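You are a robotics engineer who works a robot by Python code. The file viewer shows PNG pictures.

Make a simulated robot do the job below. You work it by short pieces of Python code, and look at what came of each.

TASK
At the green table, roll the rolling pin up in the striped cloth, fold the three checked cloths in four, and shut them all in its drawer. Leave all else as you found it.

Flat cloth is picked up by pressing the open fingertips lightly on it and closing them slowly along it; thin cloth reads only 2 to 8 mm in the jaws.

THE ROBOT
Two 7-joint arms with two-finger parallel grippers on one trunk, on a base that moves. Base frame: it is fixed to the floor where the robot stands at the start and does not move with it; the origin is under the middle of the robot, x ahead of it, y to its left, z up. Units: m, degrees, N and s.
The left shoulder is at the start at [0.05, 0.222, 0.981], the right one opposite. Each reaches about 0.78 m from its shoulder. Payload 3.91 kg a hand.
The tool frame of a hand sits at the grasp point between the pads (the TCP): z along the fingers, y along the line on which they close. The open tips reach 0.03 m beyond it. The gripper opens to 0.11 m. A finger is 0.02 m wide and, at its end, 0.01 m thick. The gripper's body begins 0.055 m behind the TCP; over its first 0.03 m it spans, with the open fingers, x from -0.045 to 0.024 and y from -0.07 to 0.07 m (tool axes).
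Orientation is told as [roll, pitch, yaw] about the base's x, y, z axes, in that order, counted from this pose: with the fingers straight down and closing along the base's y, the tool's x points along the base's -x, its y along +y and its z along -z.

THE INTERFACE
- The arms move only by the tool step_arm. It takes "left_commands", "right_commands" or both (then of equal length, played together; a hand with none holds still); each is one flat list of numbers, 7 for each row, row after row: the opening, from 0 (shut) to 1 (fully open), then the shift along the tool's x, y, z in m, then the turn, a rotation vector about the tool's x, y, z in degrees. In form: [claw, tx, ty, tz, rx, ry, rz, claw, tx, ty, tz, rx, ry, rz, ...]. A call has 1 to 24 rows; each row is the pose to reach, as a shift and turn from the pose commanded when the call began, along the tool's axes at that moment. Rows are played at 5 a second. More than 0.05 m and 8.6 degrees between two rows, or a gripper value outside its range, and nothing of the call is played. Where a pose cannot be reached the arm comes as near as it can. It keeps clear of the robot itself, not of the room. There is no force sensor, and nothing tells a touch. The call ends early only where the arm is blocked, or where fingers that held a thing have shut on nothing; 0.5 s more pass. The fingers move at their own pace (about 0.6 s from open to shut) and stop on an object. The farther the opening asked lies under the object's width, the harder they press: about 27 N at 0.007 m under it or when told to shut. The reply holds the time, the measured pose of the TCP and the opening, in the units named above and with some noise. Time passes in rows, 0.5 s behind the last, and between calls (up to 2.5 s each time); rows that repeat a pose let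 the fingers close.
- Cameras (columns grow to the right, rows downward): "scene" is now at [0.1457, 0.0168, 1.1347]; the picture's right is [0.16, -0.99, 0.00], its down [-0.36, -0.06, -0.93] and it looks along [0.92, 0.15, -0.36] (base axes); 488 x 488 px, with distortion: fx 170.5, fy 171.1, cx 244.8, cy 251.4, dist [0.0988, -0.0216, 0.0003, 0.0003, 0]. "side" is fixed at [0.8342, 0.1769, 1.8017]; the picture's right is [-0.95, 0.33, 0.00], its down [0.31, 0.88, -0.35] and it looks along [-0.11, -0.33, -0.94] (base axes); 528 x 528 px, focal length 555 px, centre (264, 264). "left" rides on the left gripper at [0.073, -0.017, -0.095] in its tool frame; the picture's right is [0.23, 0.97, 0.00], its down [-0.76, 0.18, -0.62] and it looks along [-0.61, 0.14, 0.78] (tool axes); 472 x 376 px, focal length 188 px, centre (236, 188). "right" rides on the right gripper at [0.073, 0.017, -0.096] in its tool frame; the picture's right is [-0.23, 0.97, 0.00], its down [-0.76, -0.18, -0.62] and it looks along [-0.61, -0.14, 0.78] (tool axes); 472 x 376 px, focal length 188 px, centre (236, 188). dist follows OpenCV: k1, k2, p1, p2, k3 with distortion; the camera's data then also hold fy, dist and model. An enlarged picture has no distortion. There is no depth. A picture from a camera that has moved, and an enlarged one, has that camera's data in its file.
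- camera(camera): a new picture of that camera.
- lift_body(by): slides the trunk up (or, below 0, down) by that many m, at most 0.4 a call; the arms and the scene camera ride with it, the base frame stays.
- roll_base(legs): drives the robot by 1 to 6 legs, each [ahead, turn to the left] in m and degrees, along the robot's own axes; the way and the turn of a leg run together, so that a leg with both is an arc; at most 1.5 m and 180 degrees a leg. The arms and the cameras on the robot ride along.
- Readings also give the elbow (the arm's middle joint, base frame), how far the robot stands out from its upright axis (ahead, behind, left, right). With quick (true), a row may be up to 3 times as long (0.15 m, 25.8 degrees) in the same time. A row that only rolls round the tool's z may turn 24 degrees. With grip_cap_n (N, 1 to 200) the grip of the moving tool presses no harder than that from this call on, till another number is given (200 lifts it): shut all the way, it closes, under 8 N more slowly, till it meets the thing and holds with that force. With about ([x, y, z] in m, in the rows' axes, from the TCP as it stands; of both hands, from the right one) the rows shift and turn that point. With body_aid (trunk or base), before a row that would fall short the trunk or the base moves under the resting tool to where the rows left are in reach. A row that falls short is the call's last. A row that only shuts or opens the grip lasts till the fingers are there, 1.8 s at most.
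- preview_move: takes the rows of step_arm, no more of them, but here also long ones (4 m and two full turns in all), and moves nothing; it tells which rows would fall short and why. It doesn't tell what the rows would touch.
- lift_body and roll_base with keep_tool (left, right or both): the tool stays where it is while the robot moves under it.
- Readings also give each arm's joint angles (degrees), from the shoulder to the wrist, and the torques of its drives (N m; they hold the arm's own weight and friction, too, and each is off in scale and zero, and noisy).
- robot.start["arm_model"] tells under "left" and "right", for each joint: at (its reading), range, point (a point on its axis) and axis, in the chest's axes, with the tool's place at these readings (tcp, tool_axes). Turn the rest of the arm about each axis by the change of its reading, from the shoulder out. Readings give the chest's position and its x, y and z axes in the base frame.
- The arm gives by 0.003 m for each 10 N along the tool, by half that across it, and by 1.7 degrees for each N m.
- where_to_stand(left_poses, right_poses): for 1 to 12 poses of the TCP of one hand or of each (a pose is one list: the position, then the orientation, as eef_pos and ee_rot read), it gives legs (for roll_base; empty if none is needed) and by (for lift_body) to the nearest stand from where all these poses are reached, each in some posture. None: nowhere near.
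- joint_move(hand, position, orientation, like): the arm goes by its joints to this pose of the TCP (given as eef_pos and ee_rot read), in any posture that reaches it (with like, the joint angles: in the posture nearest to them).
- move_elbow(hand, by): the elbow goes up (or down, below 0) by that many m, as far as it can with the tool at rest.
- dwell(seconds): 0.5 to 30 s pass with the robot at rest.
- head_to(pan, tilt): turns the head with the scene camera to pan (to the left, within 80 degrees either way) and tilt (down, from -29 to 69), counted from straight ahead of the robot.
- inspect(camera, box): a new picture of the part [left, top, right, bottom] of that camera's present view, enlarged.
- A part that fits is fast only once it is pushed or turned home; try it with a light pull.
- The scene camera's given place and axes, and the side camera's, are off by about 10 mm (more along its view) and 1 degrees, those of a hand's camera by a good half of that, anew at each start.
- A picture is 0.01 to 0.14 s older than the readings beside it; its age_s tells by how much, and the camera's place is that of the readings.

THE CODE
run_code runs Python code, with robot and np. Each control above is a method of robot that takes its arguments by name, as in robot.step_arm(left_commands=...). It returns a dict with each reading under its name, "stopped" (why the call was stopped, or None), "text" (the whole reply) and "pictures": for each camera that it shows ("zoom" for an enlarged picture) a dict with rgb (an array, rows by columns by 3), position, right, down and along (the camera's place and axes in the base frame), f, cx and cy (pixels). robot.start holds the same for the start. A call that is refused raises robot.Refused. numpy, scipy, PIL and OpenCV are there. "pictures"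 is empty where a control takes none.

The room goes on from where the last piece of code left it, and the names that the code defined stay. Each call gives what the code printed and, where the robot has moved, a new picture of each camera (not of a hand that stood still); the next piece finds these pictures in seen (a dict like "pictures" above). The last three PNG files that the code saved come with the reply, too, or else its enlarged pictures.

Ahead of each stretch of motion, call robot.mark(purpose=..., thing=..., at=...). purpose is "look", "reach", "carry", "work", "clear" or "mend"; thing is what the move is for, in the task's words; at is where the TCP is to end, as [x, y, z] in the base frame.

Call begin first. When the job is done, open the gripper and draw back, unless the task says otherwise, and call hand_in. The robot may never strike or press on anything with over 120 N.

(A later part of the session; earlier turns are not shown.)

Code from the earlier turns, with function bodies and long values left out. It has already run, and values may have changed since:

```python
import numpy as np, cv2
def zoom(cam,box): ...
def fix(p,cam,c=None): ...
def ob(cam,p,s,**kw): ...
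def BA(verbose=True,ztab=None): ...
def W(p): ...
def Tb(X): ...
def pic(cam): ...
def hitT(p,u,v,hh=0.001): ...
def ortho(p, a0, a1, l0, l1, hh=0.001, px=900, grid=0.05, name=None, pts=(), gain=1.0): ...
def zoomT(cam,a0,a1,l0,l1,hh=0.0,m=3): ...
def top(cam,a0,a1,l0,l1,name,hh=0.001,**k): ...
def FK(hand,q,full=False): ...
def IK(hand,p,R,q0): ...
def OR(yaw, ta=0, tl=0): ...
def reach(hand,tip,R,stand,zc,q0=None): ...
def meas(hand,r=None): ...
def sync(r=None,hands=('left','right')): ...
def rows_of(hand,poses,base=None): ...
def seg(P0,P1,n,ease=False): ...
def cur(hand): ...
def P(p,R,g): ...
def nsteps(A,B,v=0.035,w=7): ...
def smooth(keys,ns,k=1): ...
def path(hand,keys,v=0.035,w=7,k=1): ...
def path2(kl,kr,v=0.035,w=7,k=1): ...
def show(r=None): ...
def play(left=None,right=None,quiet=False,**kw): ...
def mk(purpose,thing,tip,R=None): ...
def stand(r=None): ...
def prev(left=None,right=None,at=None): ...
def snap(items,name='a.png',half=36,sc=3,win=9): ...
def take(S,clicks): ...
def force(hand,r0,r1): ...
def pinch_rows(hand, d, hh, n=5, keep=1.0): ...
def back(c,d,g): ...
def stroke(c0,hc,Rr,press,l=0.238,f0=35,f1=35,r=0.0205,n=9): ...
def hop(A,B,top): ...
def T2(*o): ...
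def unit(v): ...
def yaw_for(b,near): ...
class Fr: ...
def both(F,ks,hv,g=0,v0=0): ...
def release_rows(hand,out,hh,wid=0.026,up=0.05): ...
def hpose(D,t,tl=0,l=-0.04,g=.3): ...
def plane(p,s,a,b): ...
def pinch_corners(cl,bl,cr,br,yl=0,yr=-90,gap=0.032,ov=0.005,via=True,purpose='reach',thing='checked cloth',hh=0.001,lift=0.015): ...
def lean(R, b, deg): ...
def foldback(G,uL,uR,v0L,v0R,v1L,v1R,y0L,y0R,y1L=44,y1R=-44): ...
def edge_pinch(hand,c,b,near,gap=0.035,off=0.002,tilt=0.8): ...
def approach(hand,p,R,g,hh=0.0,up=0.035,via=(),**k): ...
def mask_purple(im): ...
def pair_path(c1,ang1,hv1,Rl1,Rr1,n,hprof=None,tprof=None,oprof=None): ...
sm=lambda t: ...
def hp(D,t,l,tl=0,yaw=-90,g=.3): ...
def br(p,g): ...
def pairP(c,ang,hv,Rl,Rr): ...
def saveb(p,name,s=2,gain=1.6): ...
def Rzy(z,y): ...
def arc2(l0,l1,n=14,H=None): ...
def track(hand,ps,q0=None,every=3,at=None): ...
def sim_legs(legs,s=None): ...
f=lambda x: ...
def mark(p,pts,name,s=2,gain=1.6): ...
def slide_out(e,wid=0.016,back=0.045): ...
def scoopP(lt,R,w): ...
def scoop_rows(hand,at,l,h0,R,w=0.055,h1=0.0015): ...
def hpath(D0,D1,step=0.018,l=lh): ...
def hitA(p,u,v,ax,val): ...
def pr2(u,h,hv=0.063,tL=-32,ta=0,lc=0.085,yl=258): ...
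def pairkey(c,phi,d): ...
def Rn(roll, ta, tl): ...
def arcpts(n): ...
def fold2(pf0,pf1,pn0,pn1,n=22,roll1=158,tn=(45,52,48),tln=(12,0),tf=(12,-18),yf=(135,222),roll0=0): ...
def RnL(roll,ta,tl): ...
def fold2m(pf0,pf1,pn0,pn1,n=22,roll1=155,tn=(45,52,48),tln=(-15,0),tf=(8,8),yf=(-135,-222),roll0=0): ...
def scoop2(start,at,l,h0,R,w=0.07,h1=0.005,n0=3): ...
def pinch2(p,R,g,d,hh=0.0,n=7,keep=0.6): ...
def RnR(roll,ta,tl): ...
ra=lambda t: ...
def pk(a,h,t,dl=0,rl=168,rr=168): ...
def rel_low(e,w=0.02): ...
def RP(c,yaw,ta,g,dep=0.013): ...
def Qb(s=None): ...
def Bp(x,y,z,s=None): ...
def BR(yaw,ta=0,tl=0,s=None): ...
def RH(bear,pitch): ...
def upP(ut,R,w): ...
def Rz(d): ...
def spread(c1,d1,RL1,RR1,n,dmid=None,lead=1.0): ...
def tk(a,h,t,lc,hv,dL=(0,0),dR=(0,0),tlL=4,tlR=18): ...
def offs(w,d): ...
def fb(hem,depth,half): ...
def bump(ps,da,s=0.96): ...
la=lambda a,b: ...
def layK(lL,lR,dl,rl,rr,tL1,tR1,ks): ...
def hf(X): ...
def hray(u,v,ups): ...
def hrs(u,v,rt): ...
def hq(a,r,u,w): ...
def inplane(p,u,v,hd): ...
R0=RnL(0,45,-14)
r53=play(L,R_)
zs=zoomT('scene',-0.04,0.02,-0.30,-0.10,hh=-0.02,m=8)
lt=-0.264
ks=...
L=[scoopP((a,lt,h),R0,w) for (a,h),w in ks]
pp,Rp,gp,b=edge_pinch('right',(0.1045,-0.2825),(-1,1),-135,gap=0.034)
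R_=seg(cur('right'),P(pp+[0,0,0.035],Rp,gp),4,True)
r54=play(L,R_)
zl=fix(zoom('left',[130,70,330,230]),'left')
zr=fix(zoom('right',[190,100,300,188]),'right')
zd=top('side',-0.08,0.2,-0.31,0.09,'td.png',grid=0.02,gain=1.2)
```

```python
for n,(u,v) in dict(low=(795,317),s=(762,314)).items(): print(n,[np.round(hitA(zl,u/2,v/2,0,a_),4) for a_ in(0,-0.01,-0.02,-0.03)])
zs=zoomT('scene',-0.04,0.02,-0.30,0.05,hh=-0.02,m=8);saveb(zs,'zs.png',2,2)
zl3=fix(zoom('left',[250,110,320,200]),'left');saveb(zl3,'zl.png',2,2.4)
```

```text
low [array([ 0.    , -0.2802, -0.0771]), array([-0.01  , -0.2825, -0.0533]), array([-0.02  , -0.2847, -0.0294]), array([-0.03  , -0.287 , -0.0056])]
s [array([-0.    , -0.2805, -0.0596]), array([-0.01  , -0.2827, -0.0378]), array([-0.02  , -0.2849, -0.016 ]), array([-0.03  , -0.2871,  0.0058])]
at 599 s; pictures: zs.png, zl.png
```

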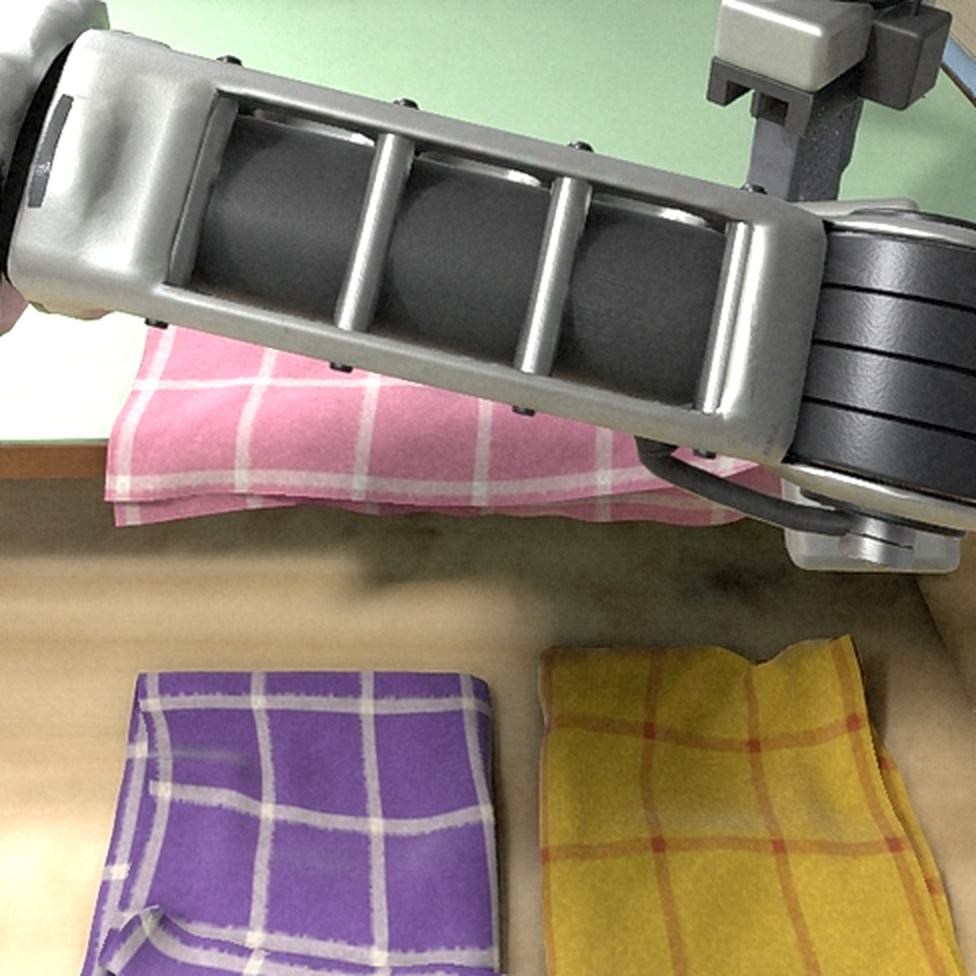

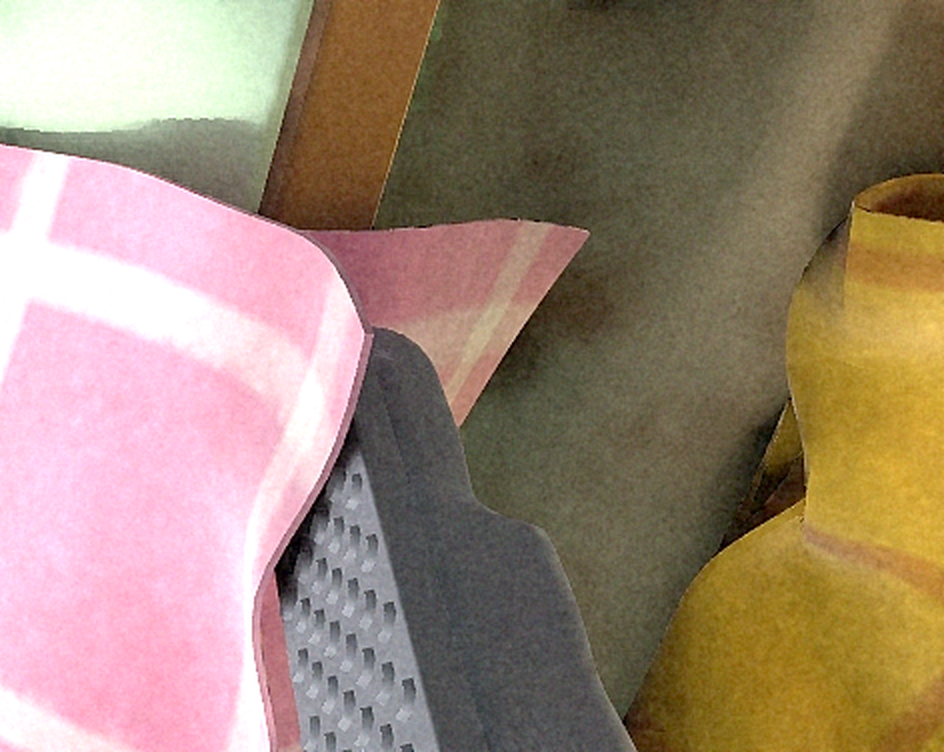

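```python
def oh(p,u,v):
    A=hitT(p,u/2,v/2,0.0);B=hitT(p,u/2,v/2,-0.1);d=unit((B-A)*[1,0,1]);return round(float(abs(A[0]*d[2]-A[2]*d[0])),4),round(float(hitA(p,u/2,v/2,0,-0.016)[1]),3)
print('edge',oh(zs,50,441),'slab bottom',oh(zs,50,478))
print('lower',[oh(zs,u,v) for u,v in((115,526),(250,508),(365,514),(480,518),(603,523),(715,525))])
print('top',[oh(zs,u,v) for u,v in((105,500),(243,495),(360,503),(480,505),(603,495))])
```

```text
edge (0.0009, 0.051) slab bottom (0.0158, 0.056)
lower [(0.0349, 0.034), (0.0284, -0.025), (0.0312, -0.073), (0.0332, -0.121), (0.0357, -0.174), (0.0369, -0.222)]
top [(0.0247, 0.035), (0.0233, -0.022), (0.0269, -0.071), (0.0282, -0.121), (0.0247, -0.173)]
at 599 s; pictures: none, as the robot has not moved
```

```python
ppL,RpL,gp,bL=edge_pinch('left',(0.120,0.0365),(-1,-1),135,gap=0.034)
eL=cur('left')
kl=[P(eL[0]+[-0.028,0.005,0.008],R0,0.42),P((-0.04,-0.17,0.05),RnL(0,40,-12),0.36),P((0.03,-0.02,0.07),OR(110,22,-4),gp),P(ppL+[-0.006,0,0.052],OR(131,4),gp),P(ppL+[0,0,0.033],RpL,gp)]
L=path('left',kl,v=0.038,w=7.5);print(len(L));track('left',L+[P(ppL,RpL,gp)],every=4);t=prev(L)
if 'every row' in t:
    mk('mend','pink checked cloth',ppL,RpL)
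    r55=play(L)
    zl=fix(zoom('left',[170,90,280,178]),'left');mark(zl,[ppL+bL*0.017,ppL-bL*0.017],'zl.png',2,1.4)
    zr=fix(zoom('right',[190,100,300,188]),'right');mark(zr,[pp+b*0.017,pp-b*0.017],'zr.png',2,1.6)
    zs=zoomT('scene',-0.04,0.13,-0.30,0.05,hh=-0.0,m=8);saveb(zs,'zs.png',2,1.4)
```

```text
14
0 [  94.   -4. -102.   98. -135.   75.   17.] 0.0 elbow [-0.129  0.08   0.24 ] wrist [-0.165 -0.2    0.178]
4 [  99.   16.  -97.  115. -122.   79.   15.] 0.0 elbow [-0.136  0.184  0.264] wrist [-0.155 -0.102  0.228]
8 [  99.   31.  -92.  102. -102.   81.    3.] 0.0 elbow [-0.162  0.257  0.262] wrist [-0.051 -0.01   0.271]
12 [ 96.  20. -91.  63. -89.  91.  -6.] 0.0 elbow [-0.139  0.204  0.249] wrist [0.085 0.023 0.268]
14 [ 91.  16. -92.  52. -88.  89.  -9.] 0.0 elbow [-0.133  0.182  0.224] wrist [0.112 0.028 0.22 ]
every row is in reach
left tip [0.1085 0.0259 0.0327] err mm [-0.9  0.  -0.3] deg 0.4 w 0.0354 q [ 94  15 -91  52 -86  92  -9] tq [15.46, -1.05, 3.95, -0.47, -0.07, -0.2, -0.11]
right tip [ 0.0941 -0.2721  0.035 ] err mm [ 0.2 -0.2  0. ] deg 0.2 w 0.034 q [ 101   24 -104   62  -76   86   -9] tq [16.76, -0.55, 5.0, -1.68, 0.06, -0.02, 0.01]
t 602.3 stopped None chest [0.0638, -0.1901, 1.0397]
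at 602 s; pictures: scene, left, side, zl.png, zr.png, zs.png
```

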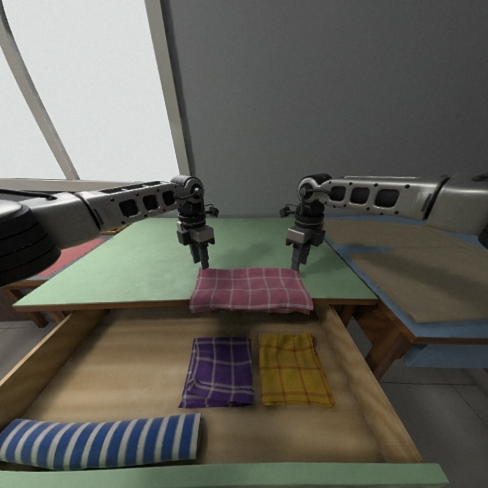

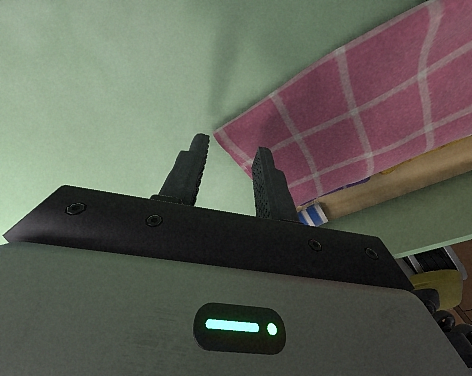

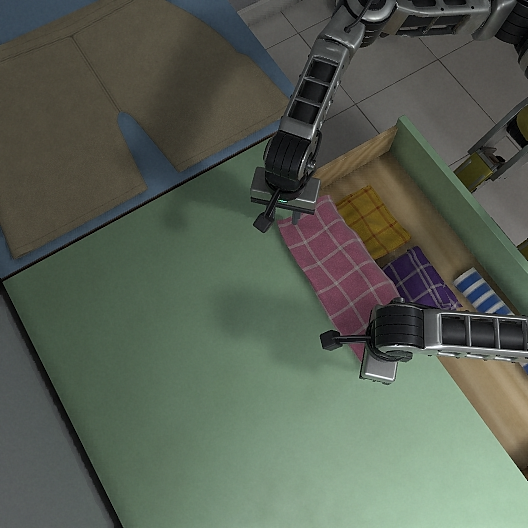

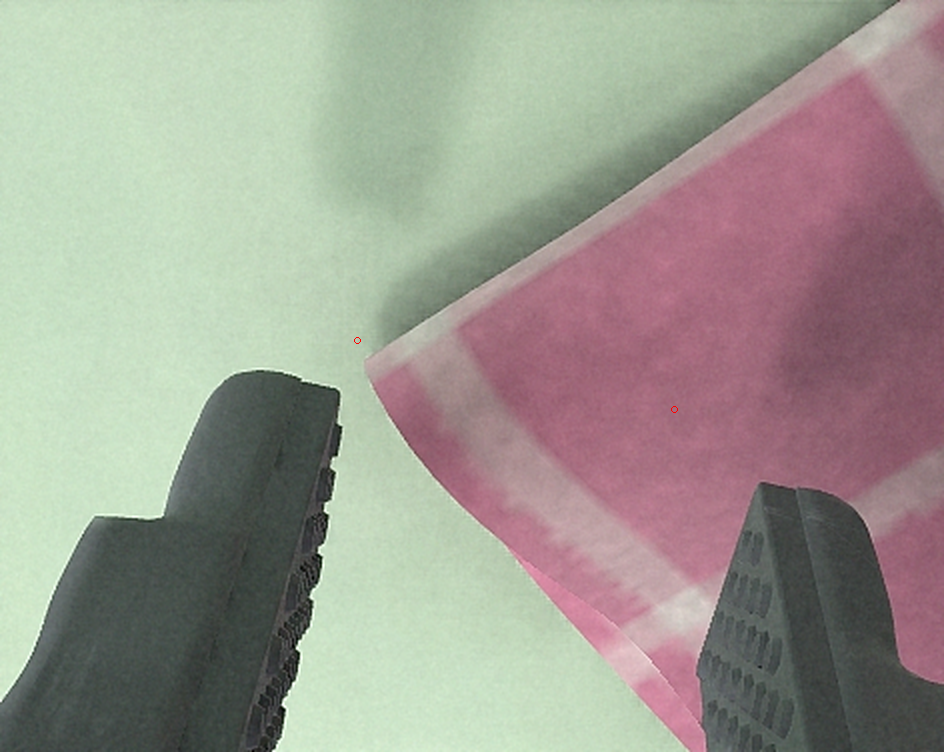

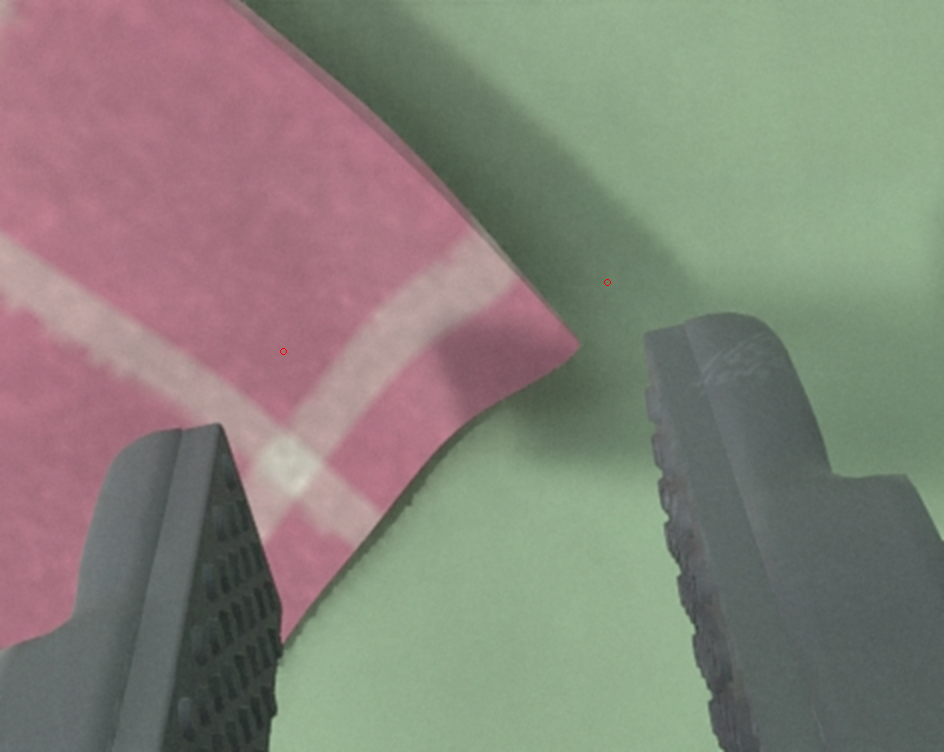

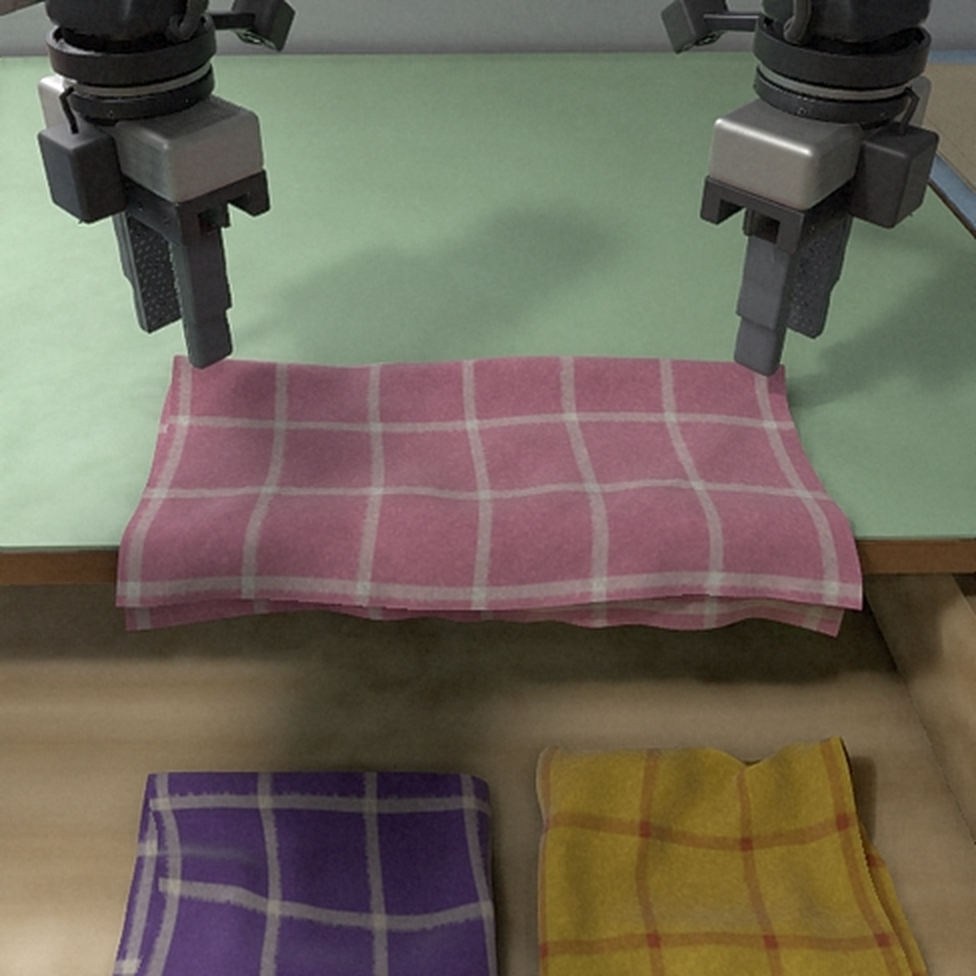

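```python
pp,Rp,gp,b=edge_pinch('right',(0.1025,-0.2835),(-1,1),-135,gap=0.034,tilt=2.5)
ppL,RpL,gp,bL=edge_pinch('left',(0.120,0.0365),(-1,-1),135,gap=0.034,tilt=2.5)
y=Rp[:,1]*np.sign(Rp[:,1]@b);print('inner finger higher by',y[2]*0.034)
def pinch3(p,R,g,d,shear):
    o=pinch2(p,R,g,d,keep=1.0);n=len(o)
    return [P(q+[shear*min(1,(i+1)/4),0,0],R_,w) for i,(q,R_,w) in enumerate(o)]
R_=seg(cur('right'),P(pp,Rp,gp),4,True)+pinch3(pp,Rp,gp,b,-0.007)
L=seg(cur('left'),P(ppL,RpL,gp),4,True)+pinch3(ppL,RpL,gp,bL,-0.004)
assert y[2]>0
r56=play(L,R_);print(force('left',r55,r56),force('right',r55,r56))
eL=cur('left');eR=cur('right')
L=[P(eL[0]+[0.001,0.001,0.0055],RpL,0)]+seg(P(eL[0]+[0.001,0.001,0.0055],RpL,0),P(eL[0]+[0.019,0.004,0.0055],RpL,0),4,True)
R_=[P(eR[0]+[0.001,-0.001,0.0055],Rp,0)]+seg(P(eR[0]+[0.001,-0.001,0.0055],Rp,0),P(eR[0]+[0.029,-0.003,0.0055],Rp,0),4,True)
r57=play(L,R_)
zs=zoomT('scene',-0.04,0.13,-0.30,0.05,hh=-0.0,m=8);saveb(zs,'zs.png',2,1.4)
zr=fix(zoom('right',[90,40,330,230]),'right');saveb(zr,'zr.png',2,1.6)
zl=fix(zoom('left',[140,40,380,230]),'left');saveb(zl,'zl.png',2,1.4)
```

```text
inner finger higher by 0.001483059170421424
left tip [0.0947 0.016  0.0039] err mm [-0.1  0.7  3.9] deg 0.3 w 0.0024 q [ 91  17 -91  56 -86  90  -6] tq [11.32, -0.31, 2.61, 0.39, 0.18, -0.02, -0.03]
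right tip [ 0.0763 -0.2632  0.0036] err mm [ 2.  -1.   3.6] deg 0.6 w 0.0031 q [  98   27 -104   68  -77   83   -5] tq [12.58, -0.57, 3.28, -0.06, 0.28, 0.08, 0.1]
t 604.8 stopped None chest [0.0631, -0.1903, 1.0399]
[ 2.6708 -0.8194  6.2935] [ 2.9144 -0.4804  6.8312]
left tip [0.1129 0.0191 0.0059] err mm [-0.9 -0.2  0.4] deg 0.3 w 0.0024 q [ 91  13 -91  47 -86  90 -11] tq [14.86, 0.2, 3.49, -0.18, -0.15, -0.08, -0.08]
right tip [ 0.1038 -0.2654  0.0057] err mm [ 0.5 -0.1  0.2] deg 0.2 w 0.002 q [  97   21 -104   56  -76   85  -12] tq [16.57, -0.11, 4.3, -0.98, -0.07, 0.0, 0.11]
t 606.3 stopped None chest [0.0639, -0.1901, 1.0398]
at 606 s; pictures: scene, right, left, side, zs.png, zr.png, zl.png
```

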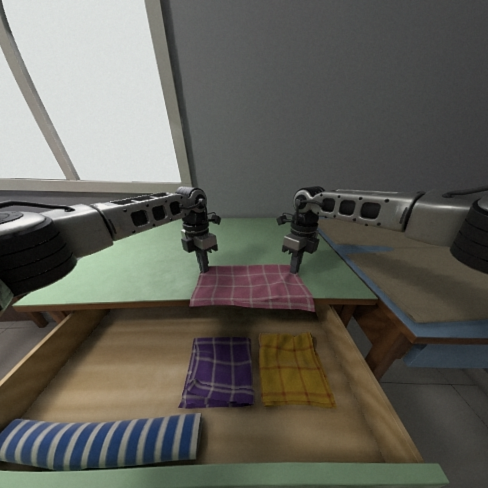

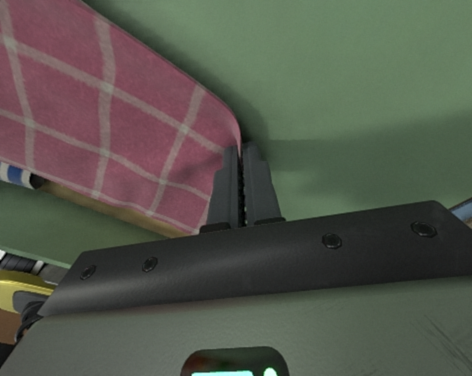

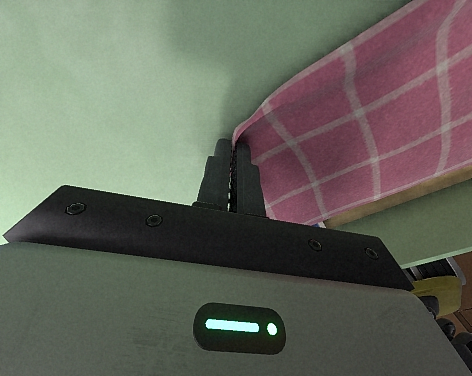

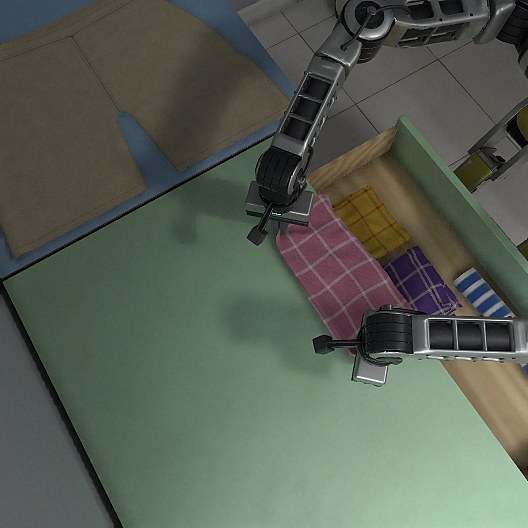

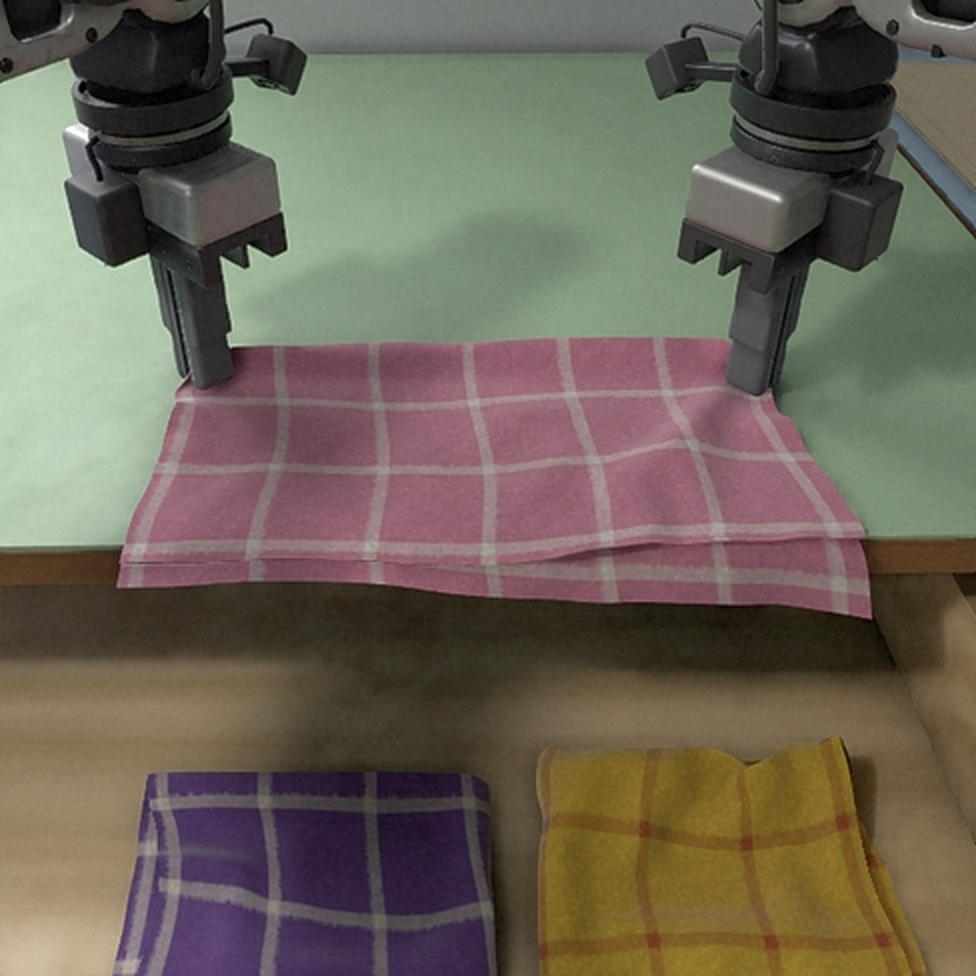

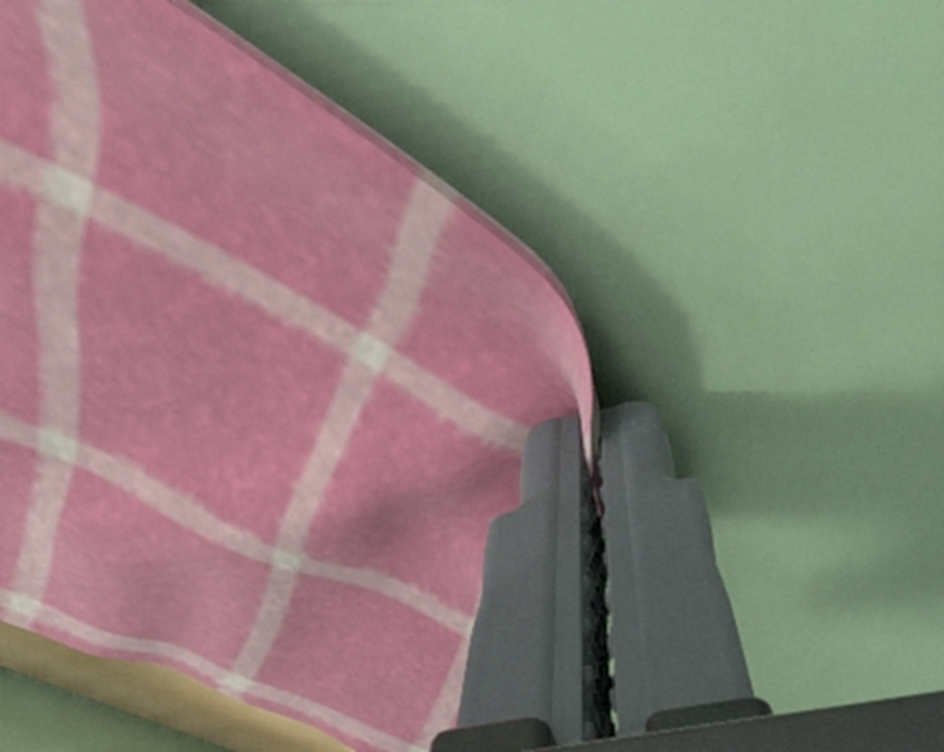

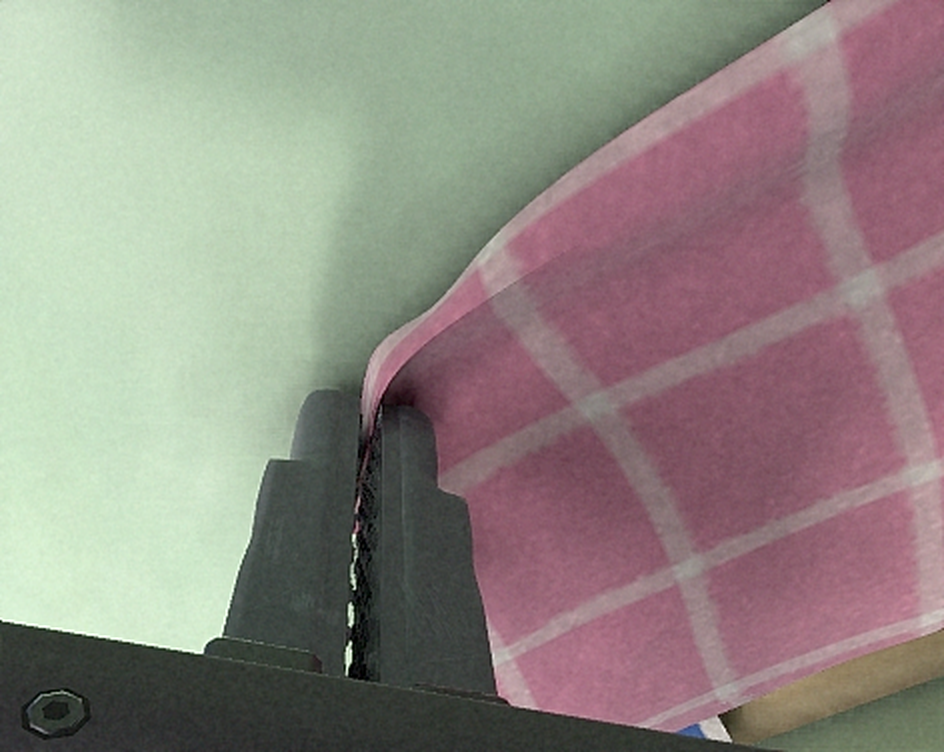

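```python
print('lower',[oh(zs,u,v) for u,v in((117,587),(255,582),(377,585),(495,597),(612,603),(727,605),(871,618))])
print('top',[np.round(hitT(zs,u/2,v/2,0.004),4) for u,v in((120,564),(250,561),(372,561),(490,565),(605,549),(718,542),(865,539))])
print('top stripe2',[np.round(hitT(zs,u/2,v/2,0.004),4) for u,v in((168,468),(272,467),(382,470),(488,469),(593,461),(693,446),(787,456))])
zd=top('side',-0.08,0.2,-0.31,0.09,'td.png',grid=0.02,gain=1.2)
```

```text
lower [(0.0173, 0.033), (0.0158, -0.026), (0.0175, -0.077), (0.0229, -0.128), (0.0258, -0.178), (0.0271, -0.229), (0.0329, -0.293)]
top [array([-0.0142,  0.0302,  0.004 ]), array([-0.0133, -0.0242,  0.004 ]), array([-0.0139, -0.0756,  0.004 ]), array([-0.0168, -0.1252,  0.004 ]), array([-0.0085, -0.1746,  0.004 ]), array([-0.0052, -0.2236,  0.004 ]), array([-0.0043, -0.2872,  0.004 ])]
top stripe2 [array([0.0439, 0.0229, 0.004 ]), array([ 0.044 , -0.0257,  0.004 ]), array([ 0.0413, -0.0773,  0.004 ]), array([ 0.0413, -0.1267,  0.004 ]), array([ 0.0461, -0.1763,  0.004 ]), array([ 0.0559, -0.2254,  0.004 ]), array([ 0.0483, -0.2684,  0.004 ])]
at 606 s; pictures: td.png
```

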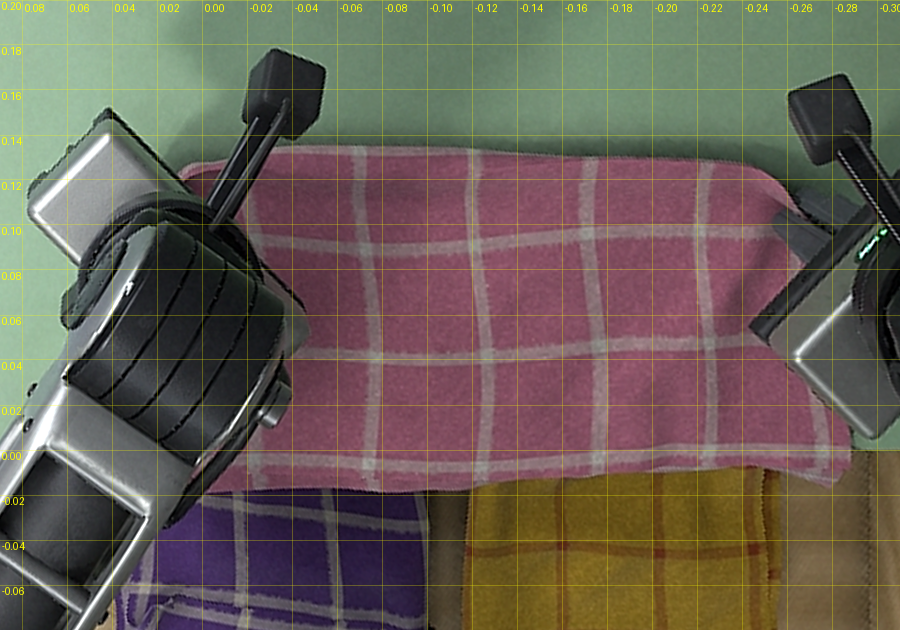

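```python
eL=cur('left');eR=cur('right');out=-bL
q=eL[0]+[-0.002,0,0.002]
rel=[P(q,RpL,0),P(q+out*0.004+[0,0,0.001],RpL,0.012/0.11),P(q+out*0.009+[0,0,0.004],RpL,0.022/0.11),P(q+out*0.014+[0,0,0.013],RpL,0.03/0.11),P(q+out*0.012+[0,0,0.032],RpL,gp)]
lt=-0.270
kl=[rel[-1],P((0.04,-0.03,0.065),OR(112,20,-4),0.34),P((-0.04,-0.18,0.04),RnL(0,41,-13),0.42),scoopP((-0.05,-0.262,-0.012),R0,0.052),scoopP((-0.031,lt,-0.02),R0,0.058)]
L=rel+smooth(kl,[nsteps(A,B,0.038,7.5) for A,B in zip(kl[:-1],kl[1:])])
R_=seg(eR,P(eR[0]+[-0.004,0,0],eR[1],0),3)
print(len(L));track('left',L,every=5);t=prev(L)
if 'every row' in t:
    mk('mend','pink checked cloth',(0.0,lt,0.01),R0)
    r58=play(L,R_)
    zl=fix(zoom('left',[130,70,330,230]),'left');saveb(zl,'zl.png',2,1.6)
    zd=top('side',-0.08,0.2,-0.31,0.09,'td.png',grid=0.02,gain=1.2)
    zd=zoomT('side',-0.05,0.04,-0.30,-0.22,hh=-0.0,m=6);saveb(zd,'zd.png',2,1.5)
```

```text
19
0 [ 91.  14. -91.  48. -86.  90. -11.] 0.0 elbow [-0.131  0.172  0.227] wrist [0.119 0.026 0.227]
5 [ 95.  18. -90.  59. -87.  90.  -9.] 0.0 elbow [-0.136  0.195  0.246] wrist [0.094 0.022 0.264]
10 [  98.   26.  -92.  104. -106.   80.    6.] 0.0 elbow [-0.151  0.235  0.257] wrist [-0.067 -0.041  0.259]
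15 [  94.    4. -100.  110. -134.   79.   19.] 0.0 elbow [-0.127  0.122  0.241] wrist [-0.181 -0.157  0.187]
18 [  90.   -8. -103.   93. -139.   74.   17.] 0.0 elbow [-0.132  0.062  0.219] wrist [-0.161 -0.217  0.151]
every row is in reach
left tip [-0.0113 -0.2702 -0.    ] err mm [-0.8 -0.2 -0.5] deg 0.2 w 0.0575 q [  91   -8 -104   93 -138   74   18] tq [11.32, 0.48, 5.52, -0.26, -0.74, -0.05, -0.04]
right tip [ 0.1006 -0.2653  0.0058] err mm [ 1.3 -0.   0.3] deg 0.2 w 0.002 q [  97   22 -104   57  -76   85  -11] tq [16.53, -0.2, 4.8, -1.21, 0.1, 0.02, 0.06]
t 610.7 stopped None chest [0.0638, -0.1901, 1.0385]
at 611 s; pictures: scene, right, left, side, zl.png, td.png, zd.png
```

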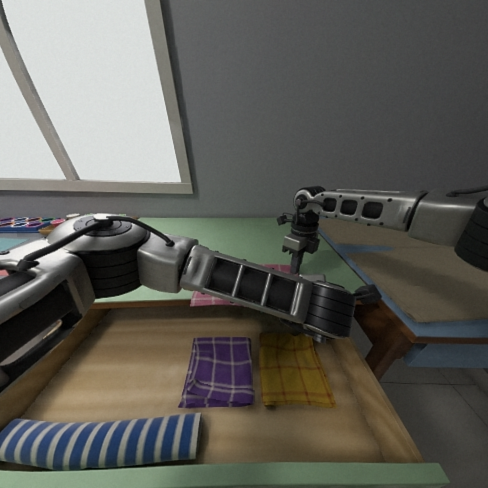

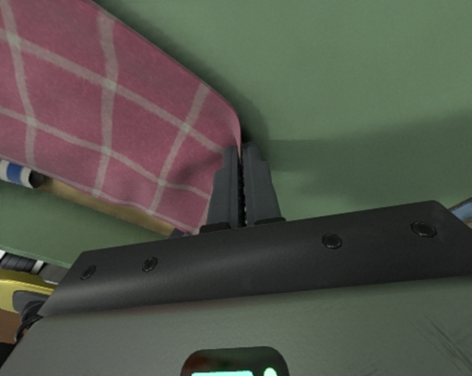

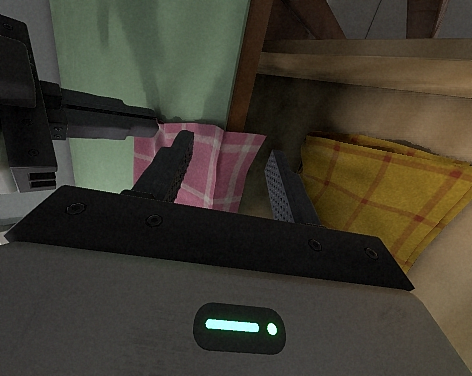

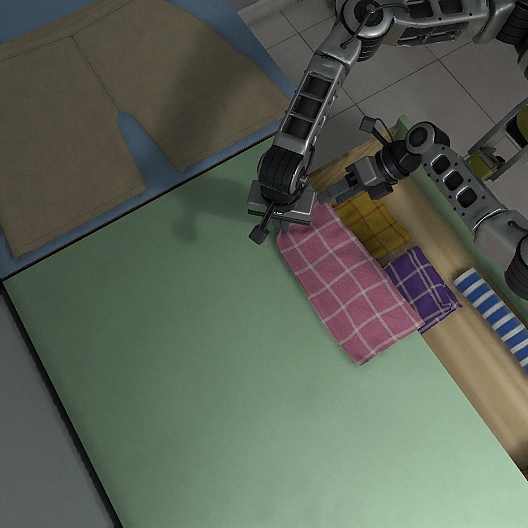

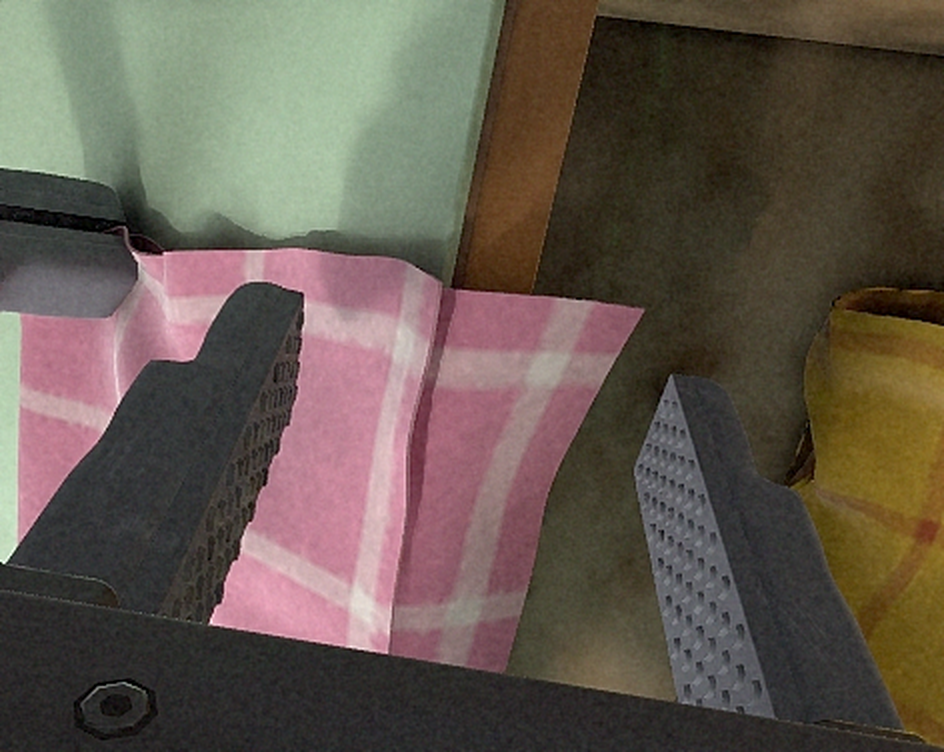

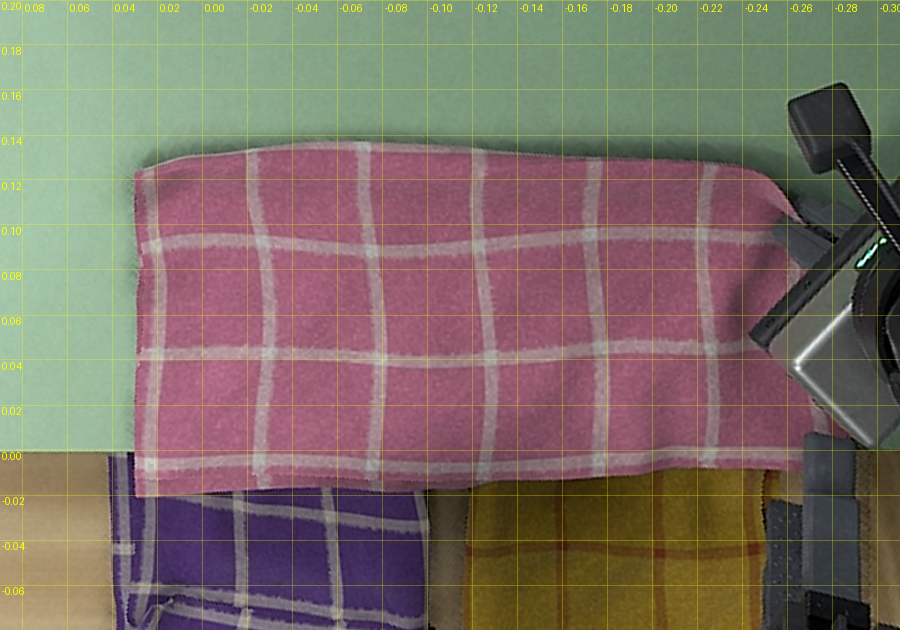

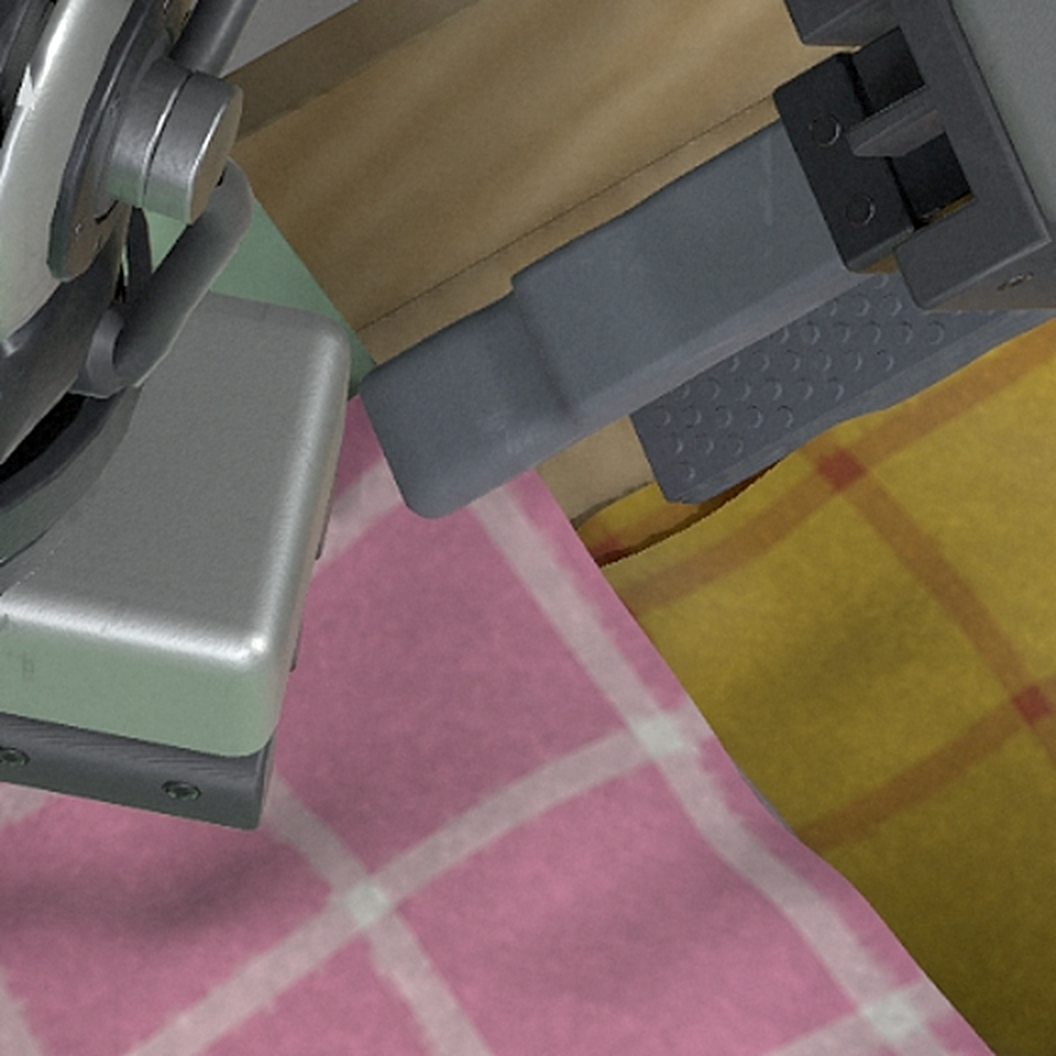

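```python
L=[scoopP((-0.022,lt,-0.014),R0,0.055),scoopP((-0.014,lt,-0.008),R0,0.048),scoopP((-0.008,lt,-0.003),R0,0.04),scoopP((-0.003,lt,0.003),R0,0.03),scoopP((0.0015,lt,0.009),R0,0.02),scoopP((0.003,lt,0.0105),R0,0.0125)]
e=scoopP((0.003,lt,0.0105),R0,0.003);L+=[P(e[0],R0,0)]*2
r59=play(L,quiet=True);print(r59['left_grip_width'],force('left',r58,r59))
zl=fix(zoom('left',[160,80,310,200]),'left');saveb(zl,'zl0.png',2,1.6)
if r59['left_grip_width']>0.001:
    eL=cur('left');eR=cur('right')
    L=seg(eL,P(eL[0]+[0.014,0.0,0.0025],R0,0),3,True);R_=seg(eR,P(eR[0]+[0.017,0.0,0.0],eR[1],0),3,True)
    r60=play(L,R_)
    zl=fix(zoom('left',[160,80,310,200]),'left');saveb(zl,'zl.png',2,1.6)
    zs=zoomT('scene',-0.04,0.02,-0.30,0.05,hh=-0.02,m=8);saveb(zs,'zs.png',2,1.6)
```

```text
0.0024 [0.9267 1.9424 2.6035]
left tip [ 0.0187 -0.2691  0.0141] err mm [0.7 0.9 0.1] deg 0.1 w 0.0024 q [  92   -7 -103   88 -136   70   13] tq [10.54, -2.39, 5.35, 0.16, -0.2, -0.45, 0.05]
right tip [ 0.1159 -0.2653  0.0067] err mm [-0.3  0.   1.2] deg 0.3 w 0.002 q [  95   18 -103   49  -76   86  -15] tq [17.31, 0.4, 4.07, -1.78, -0.35, -0.78, 0.12]
t 613.7 stopped None chest [0.0636, -0.1902, 1.0447]
at 614 s; pictures: scene, right, left, side, zl0.png, zl.png, zs.png
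```

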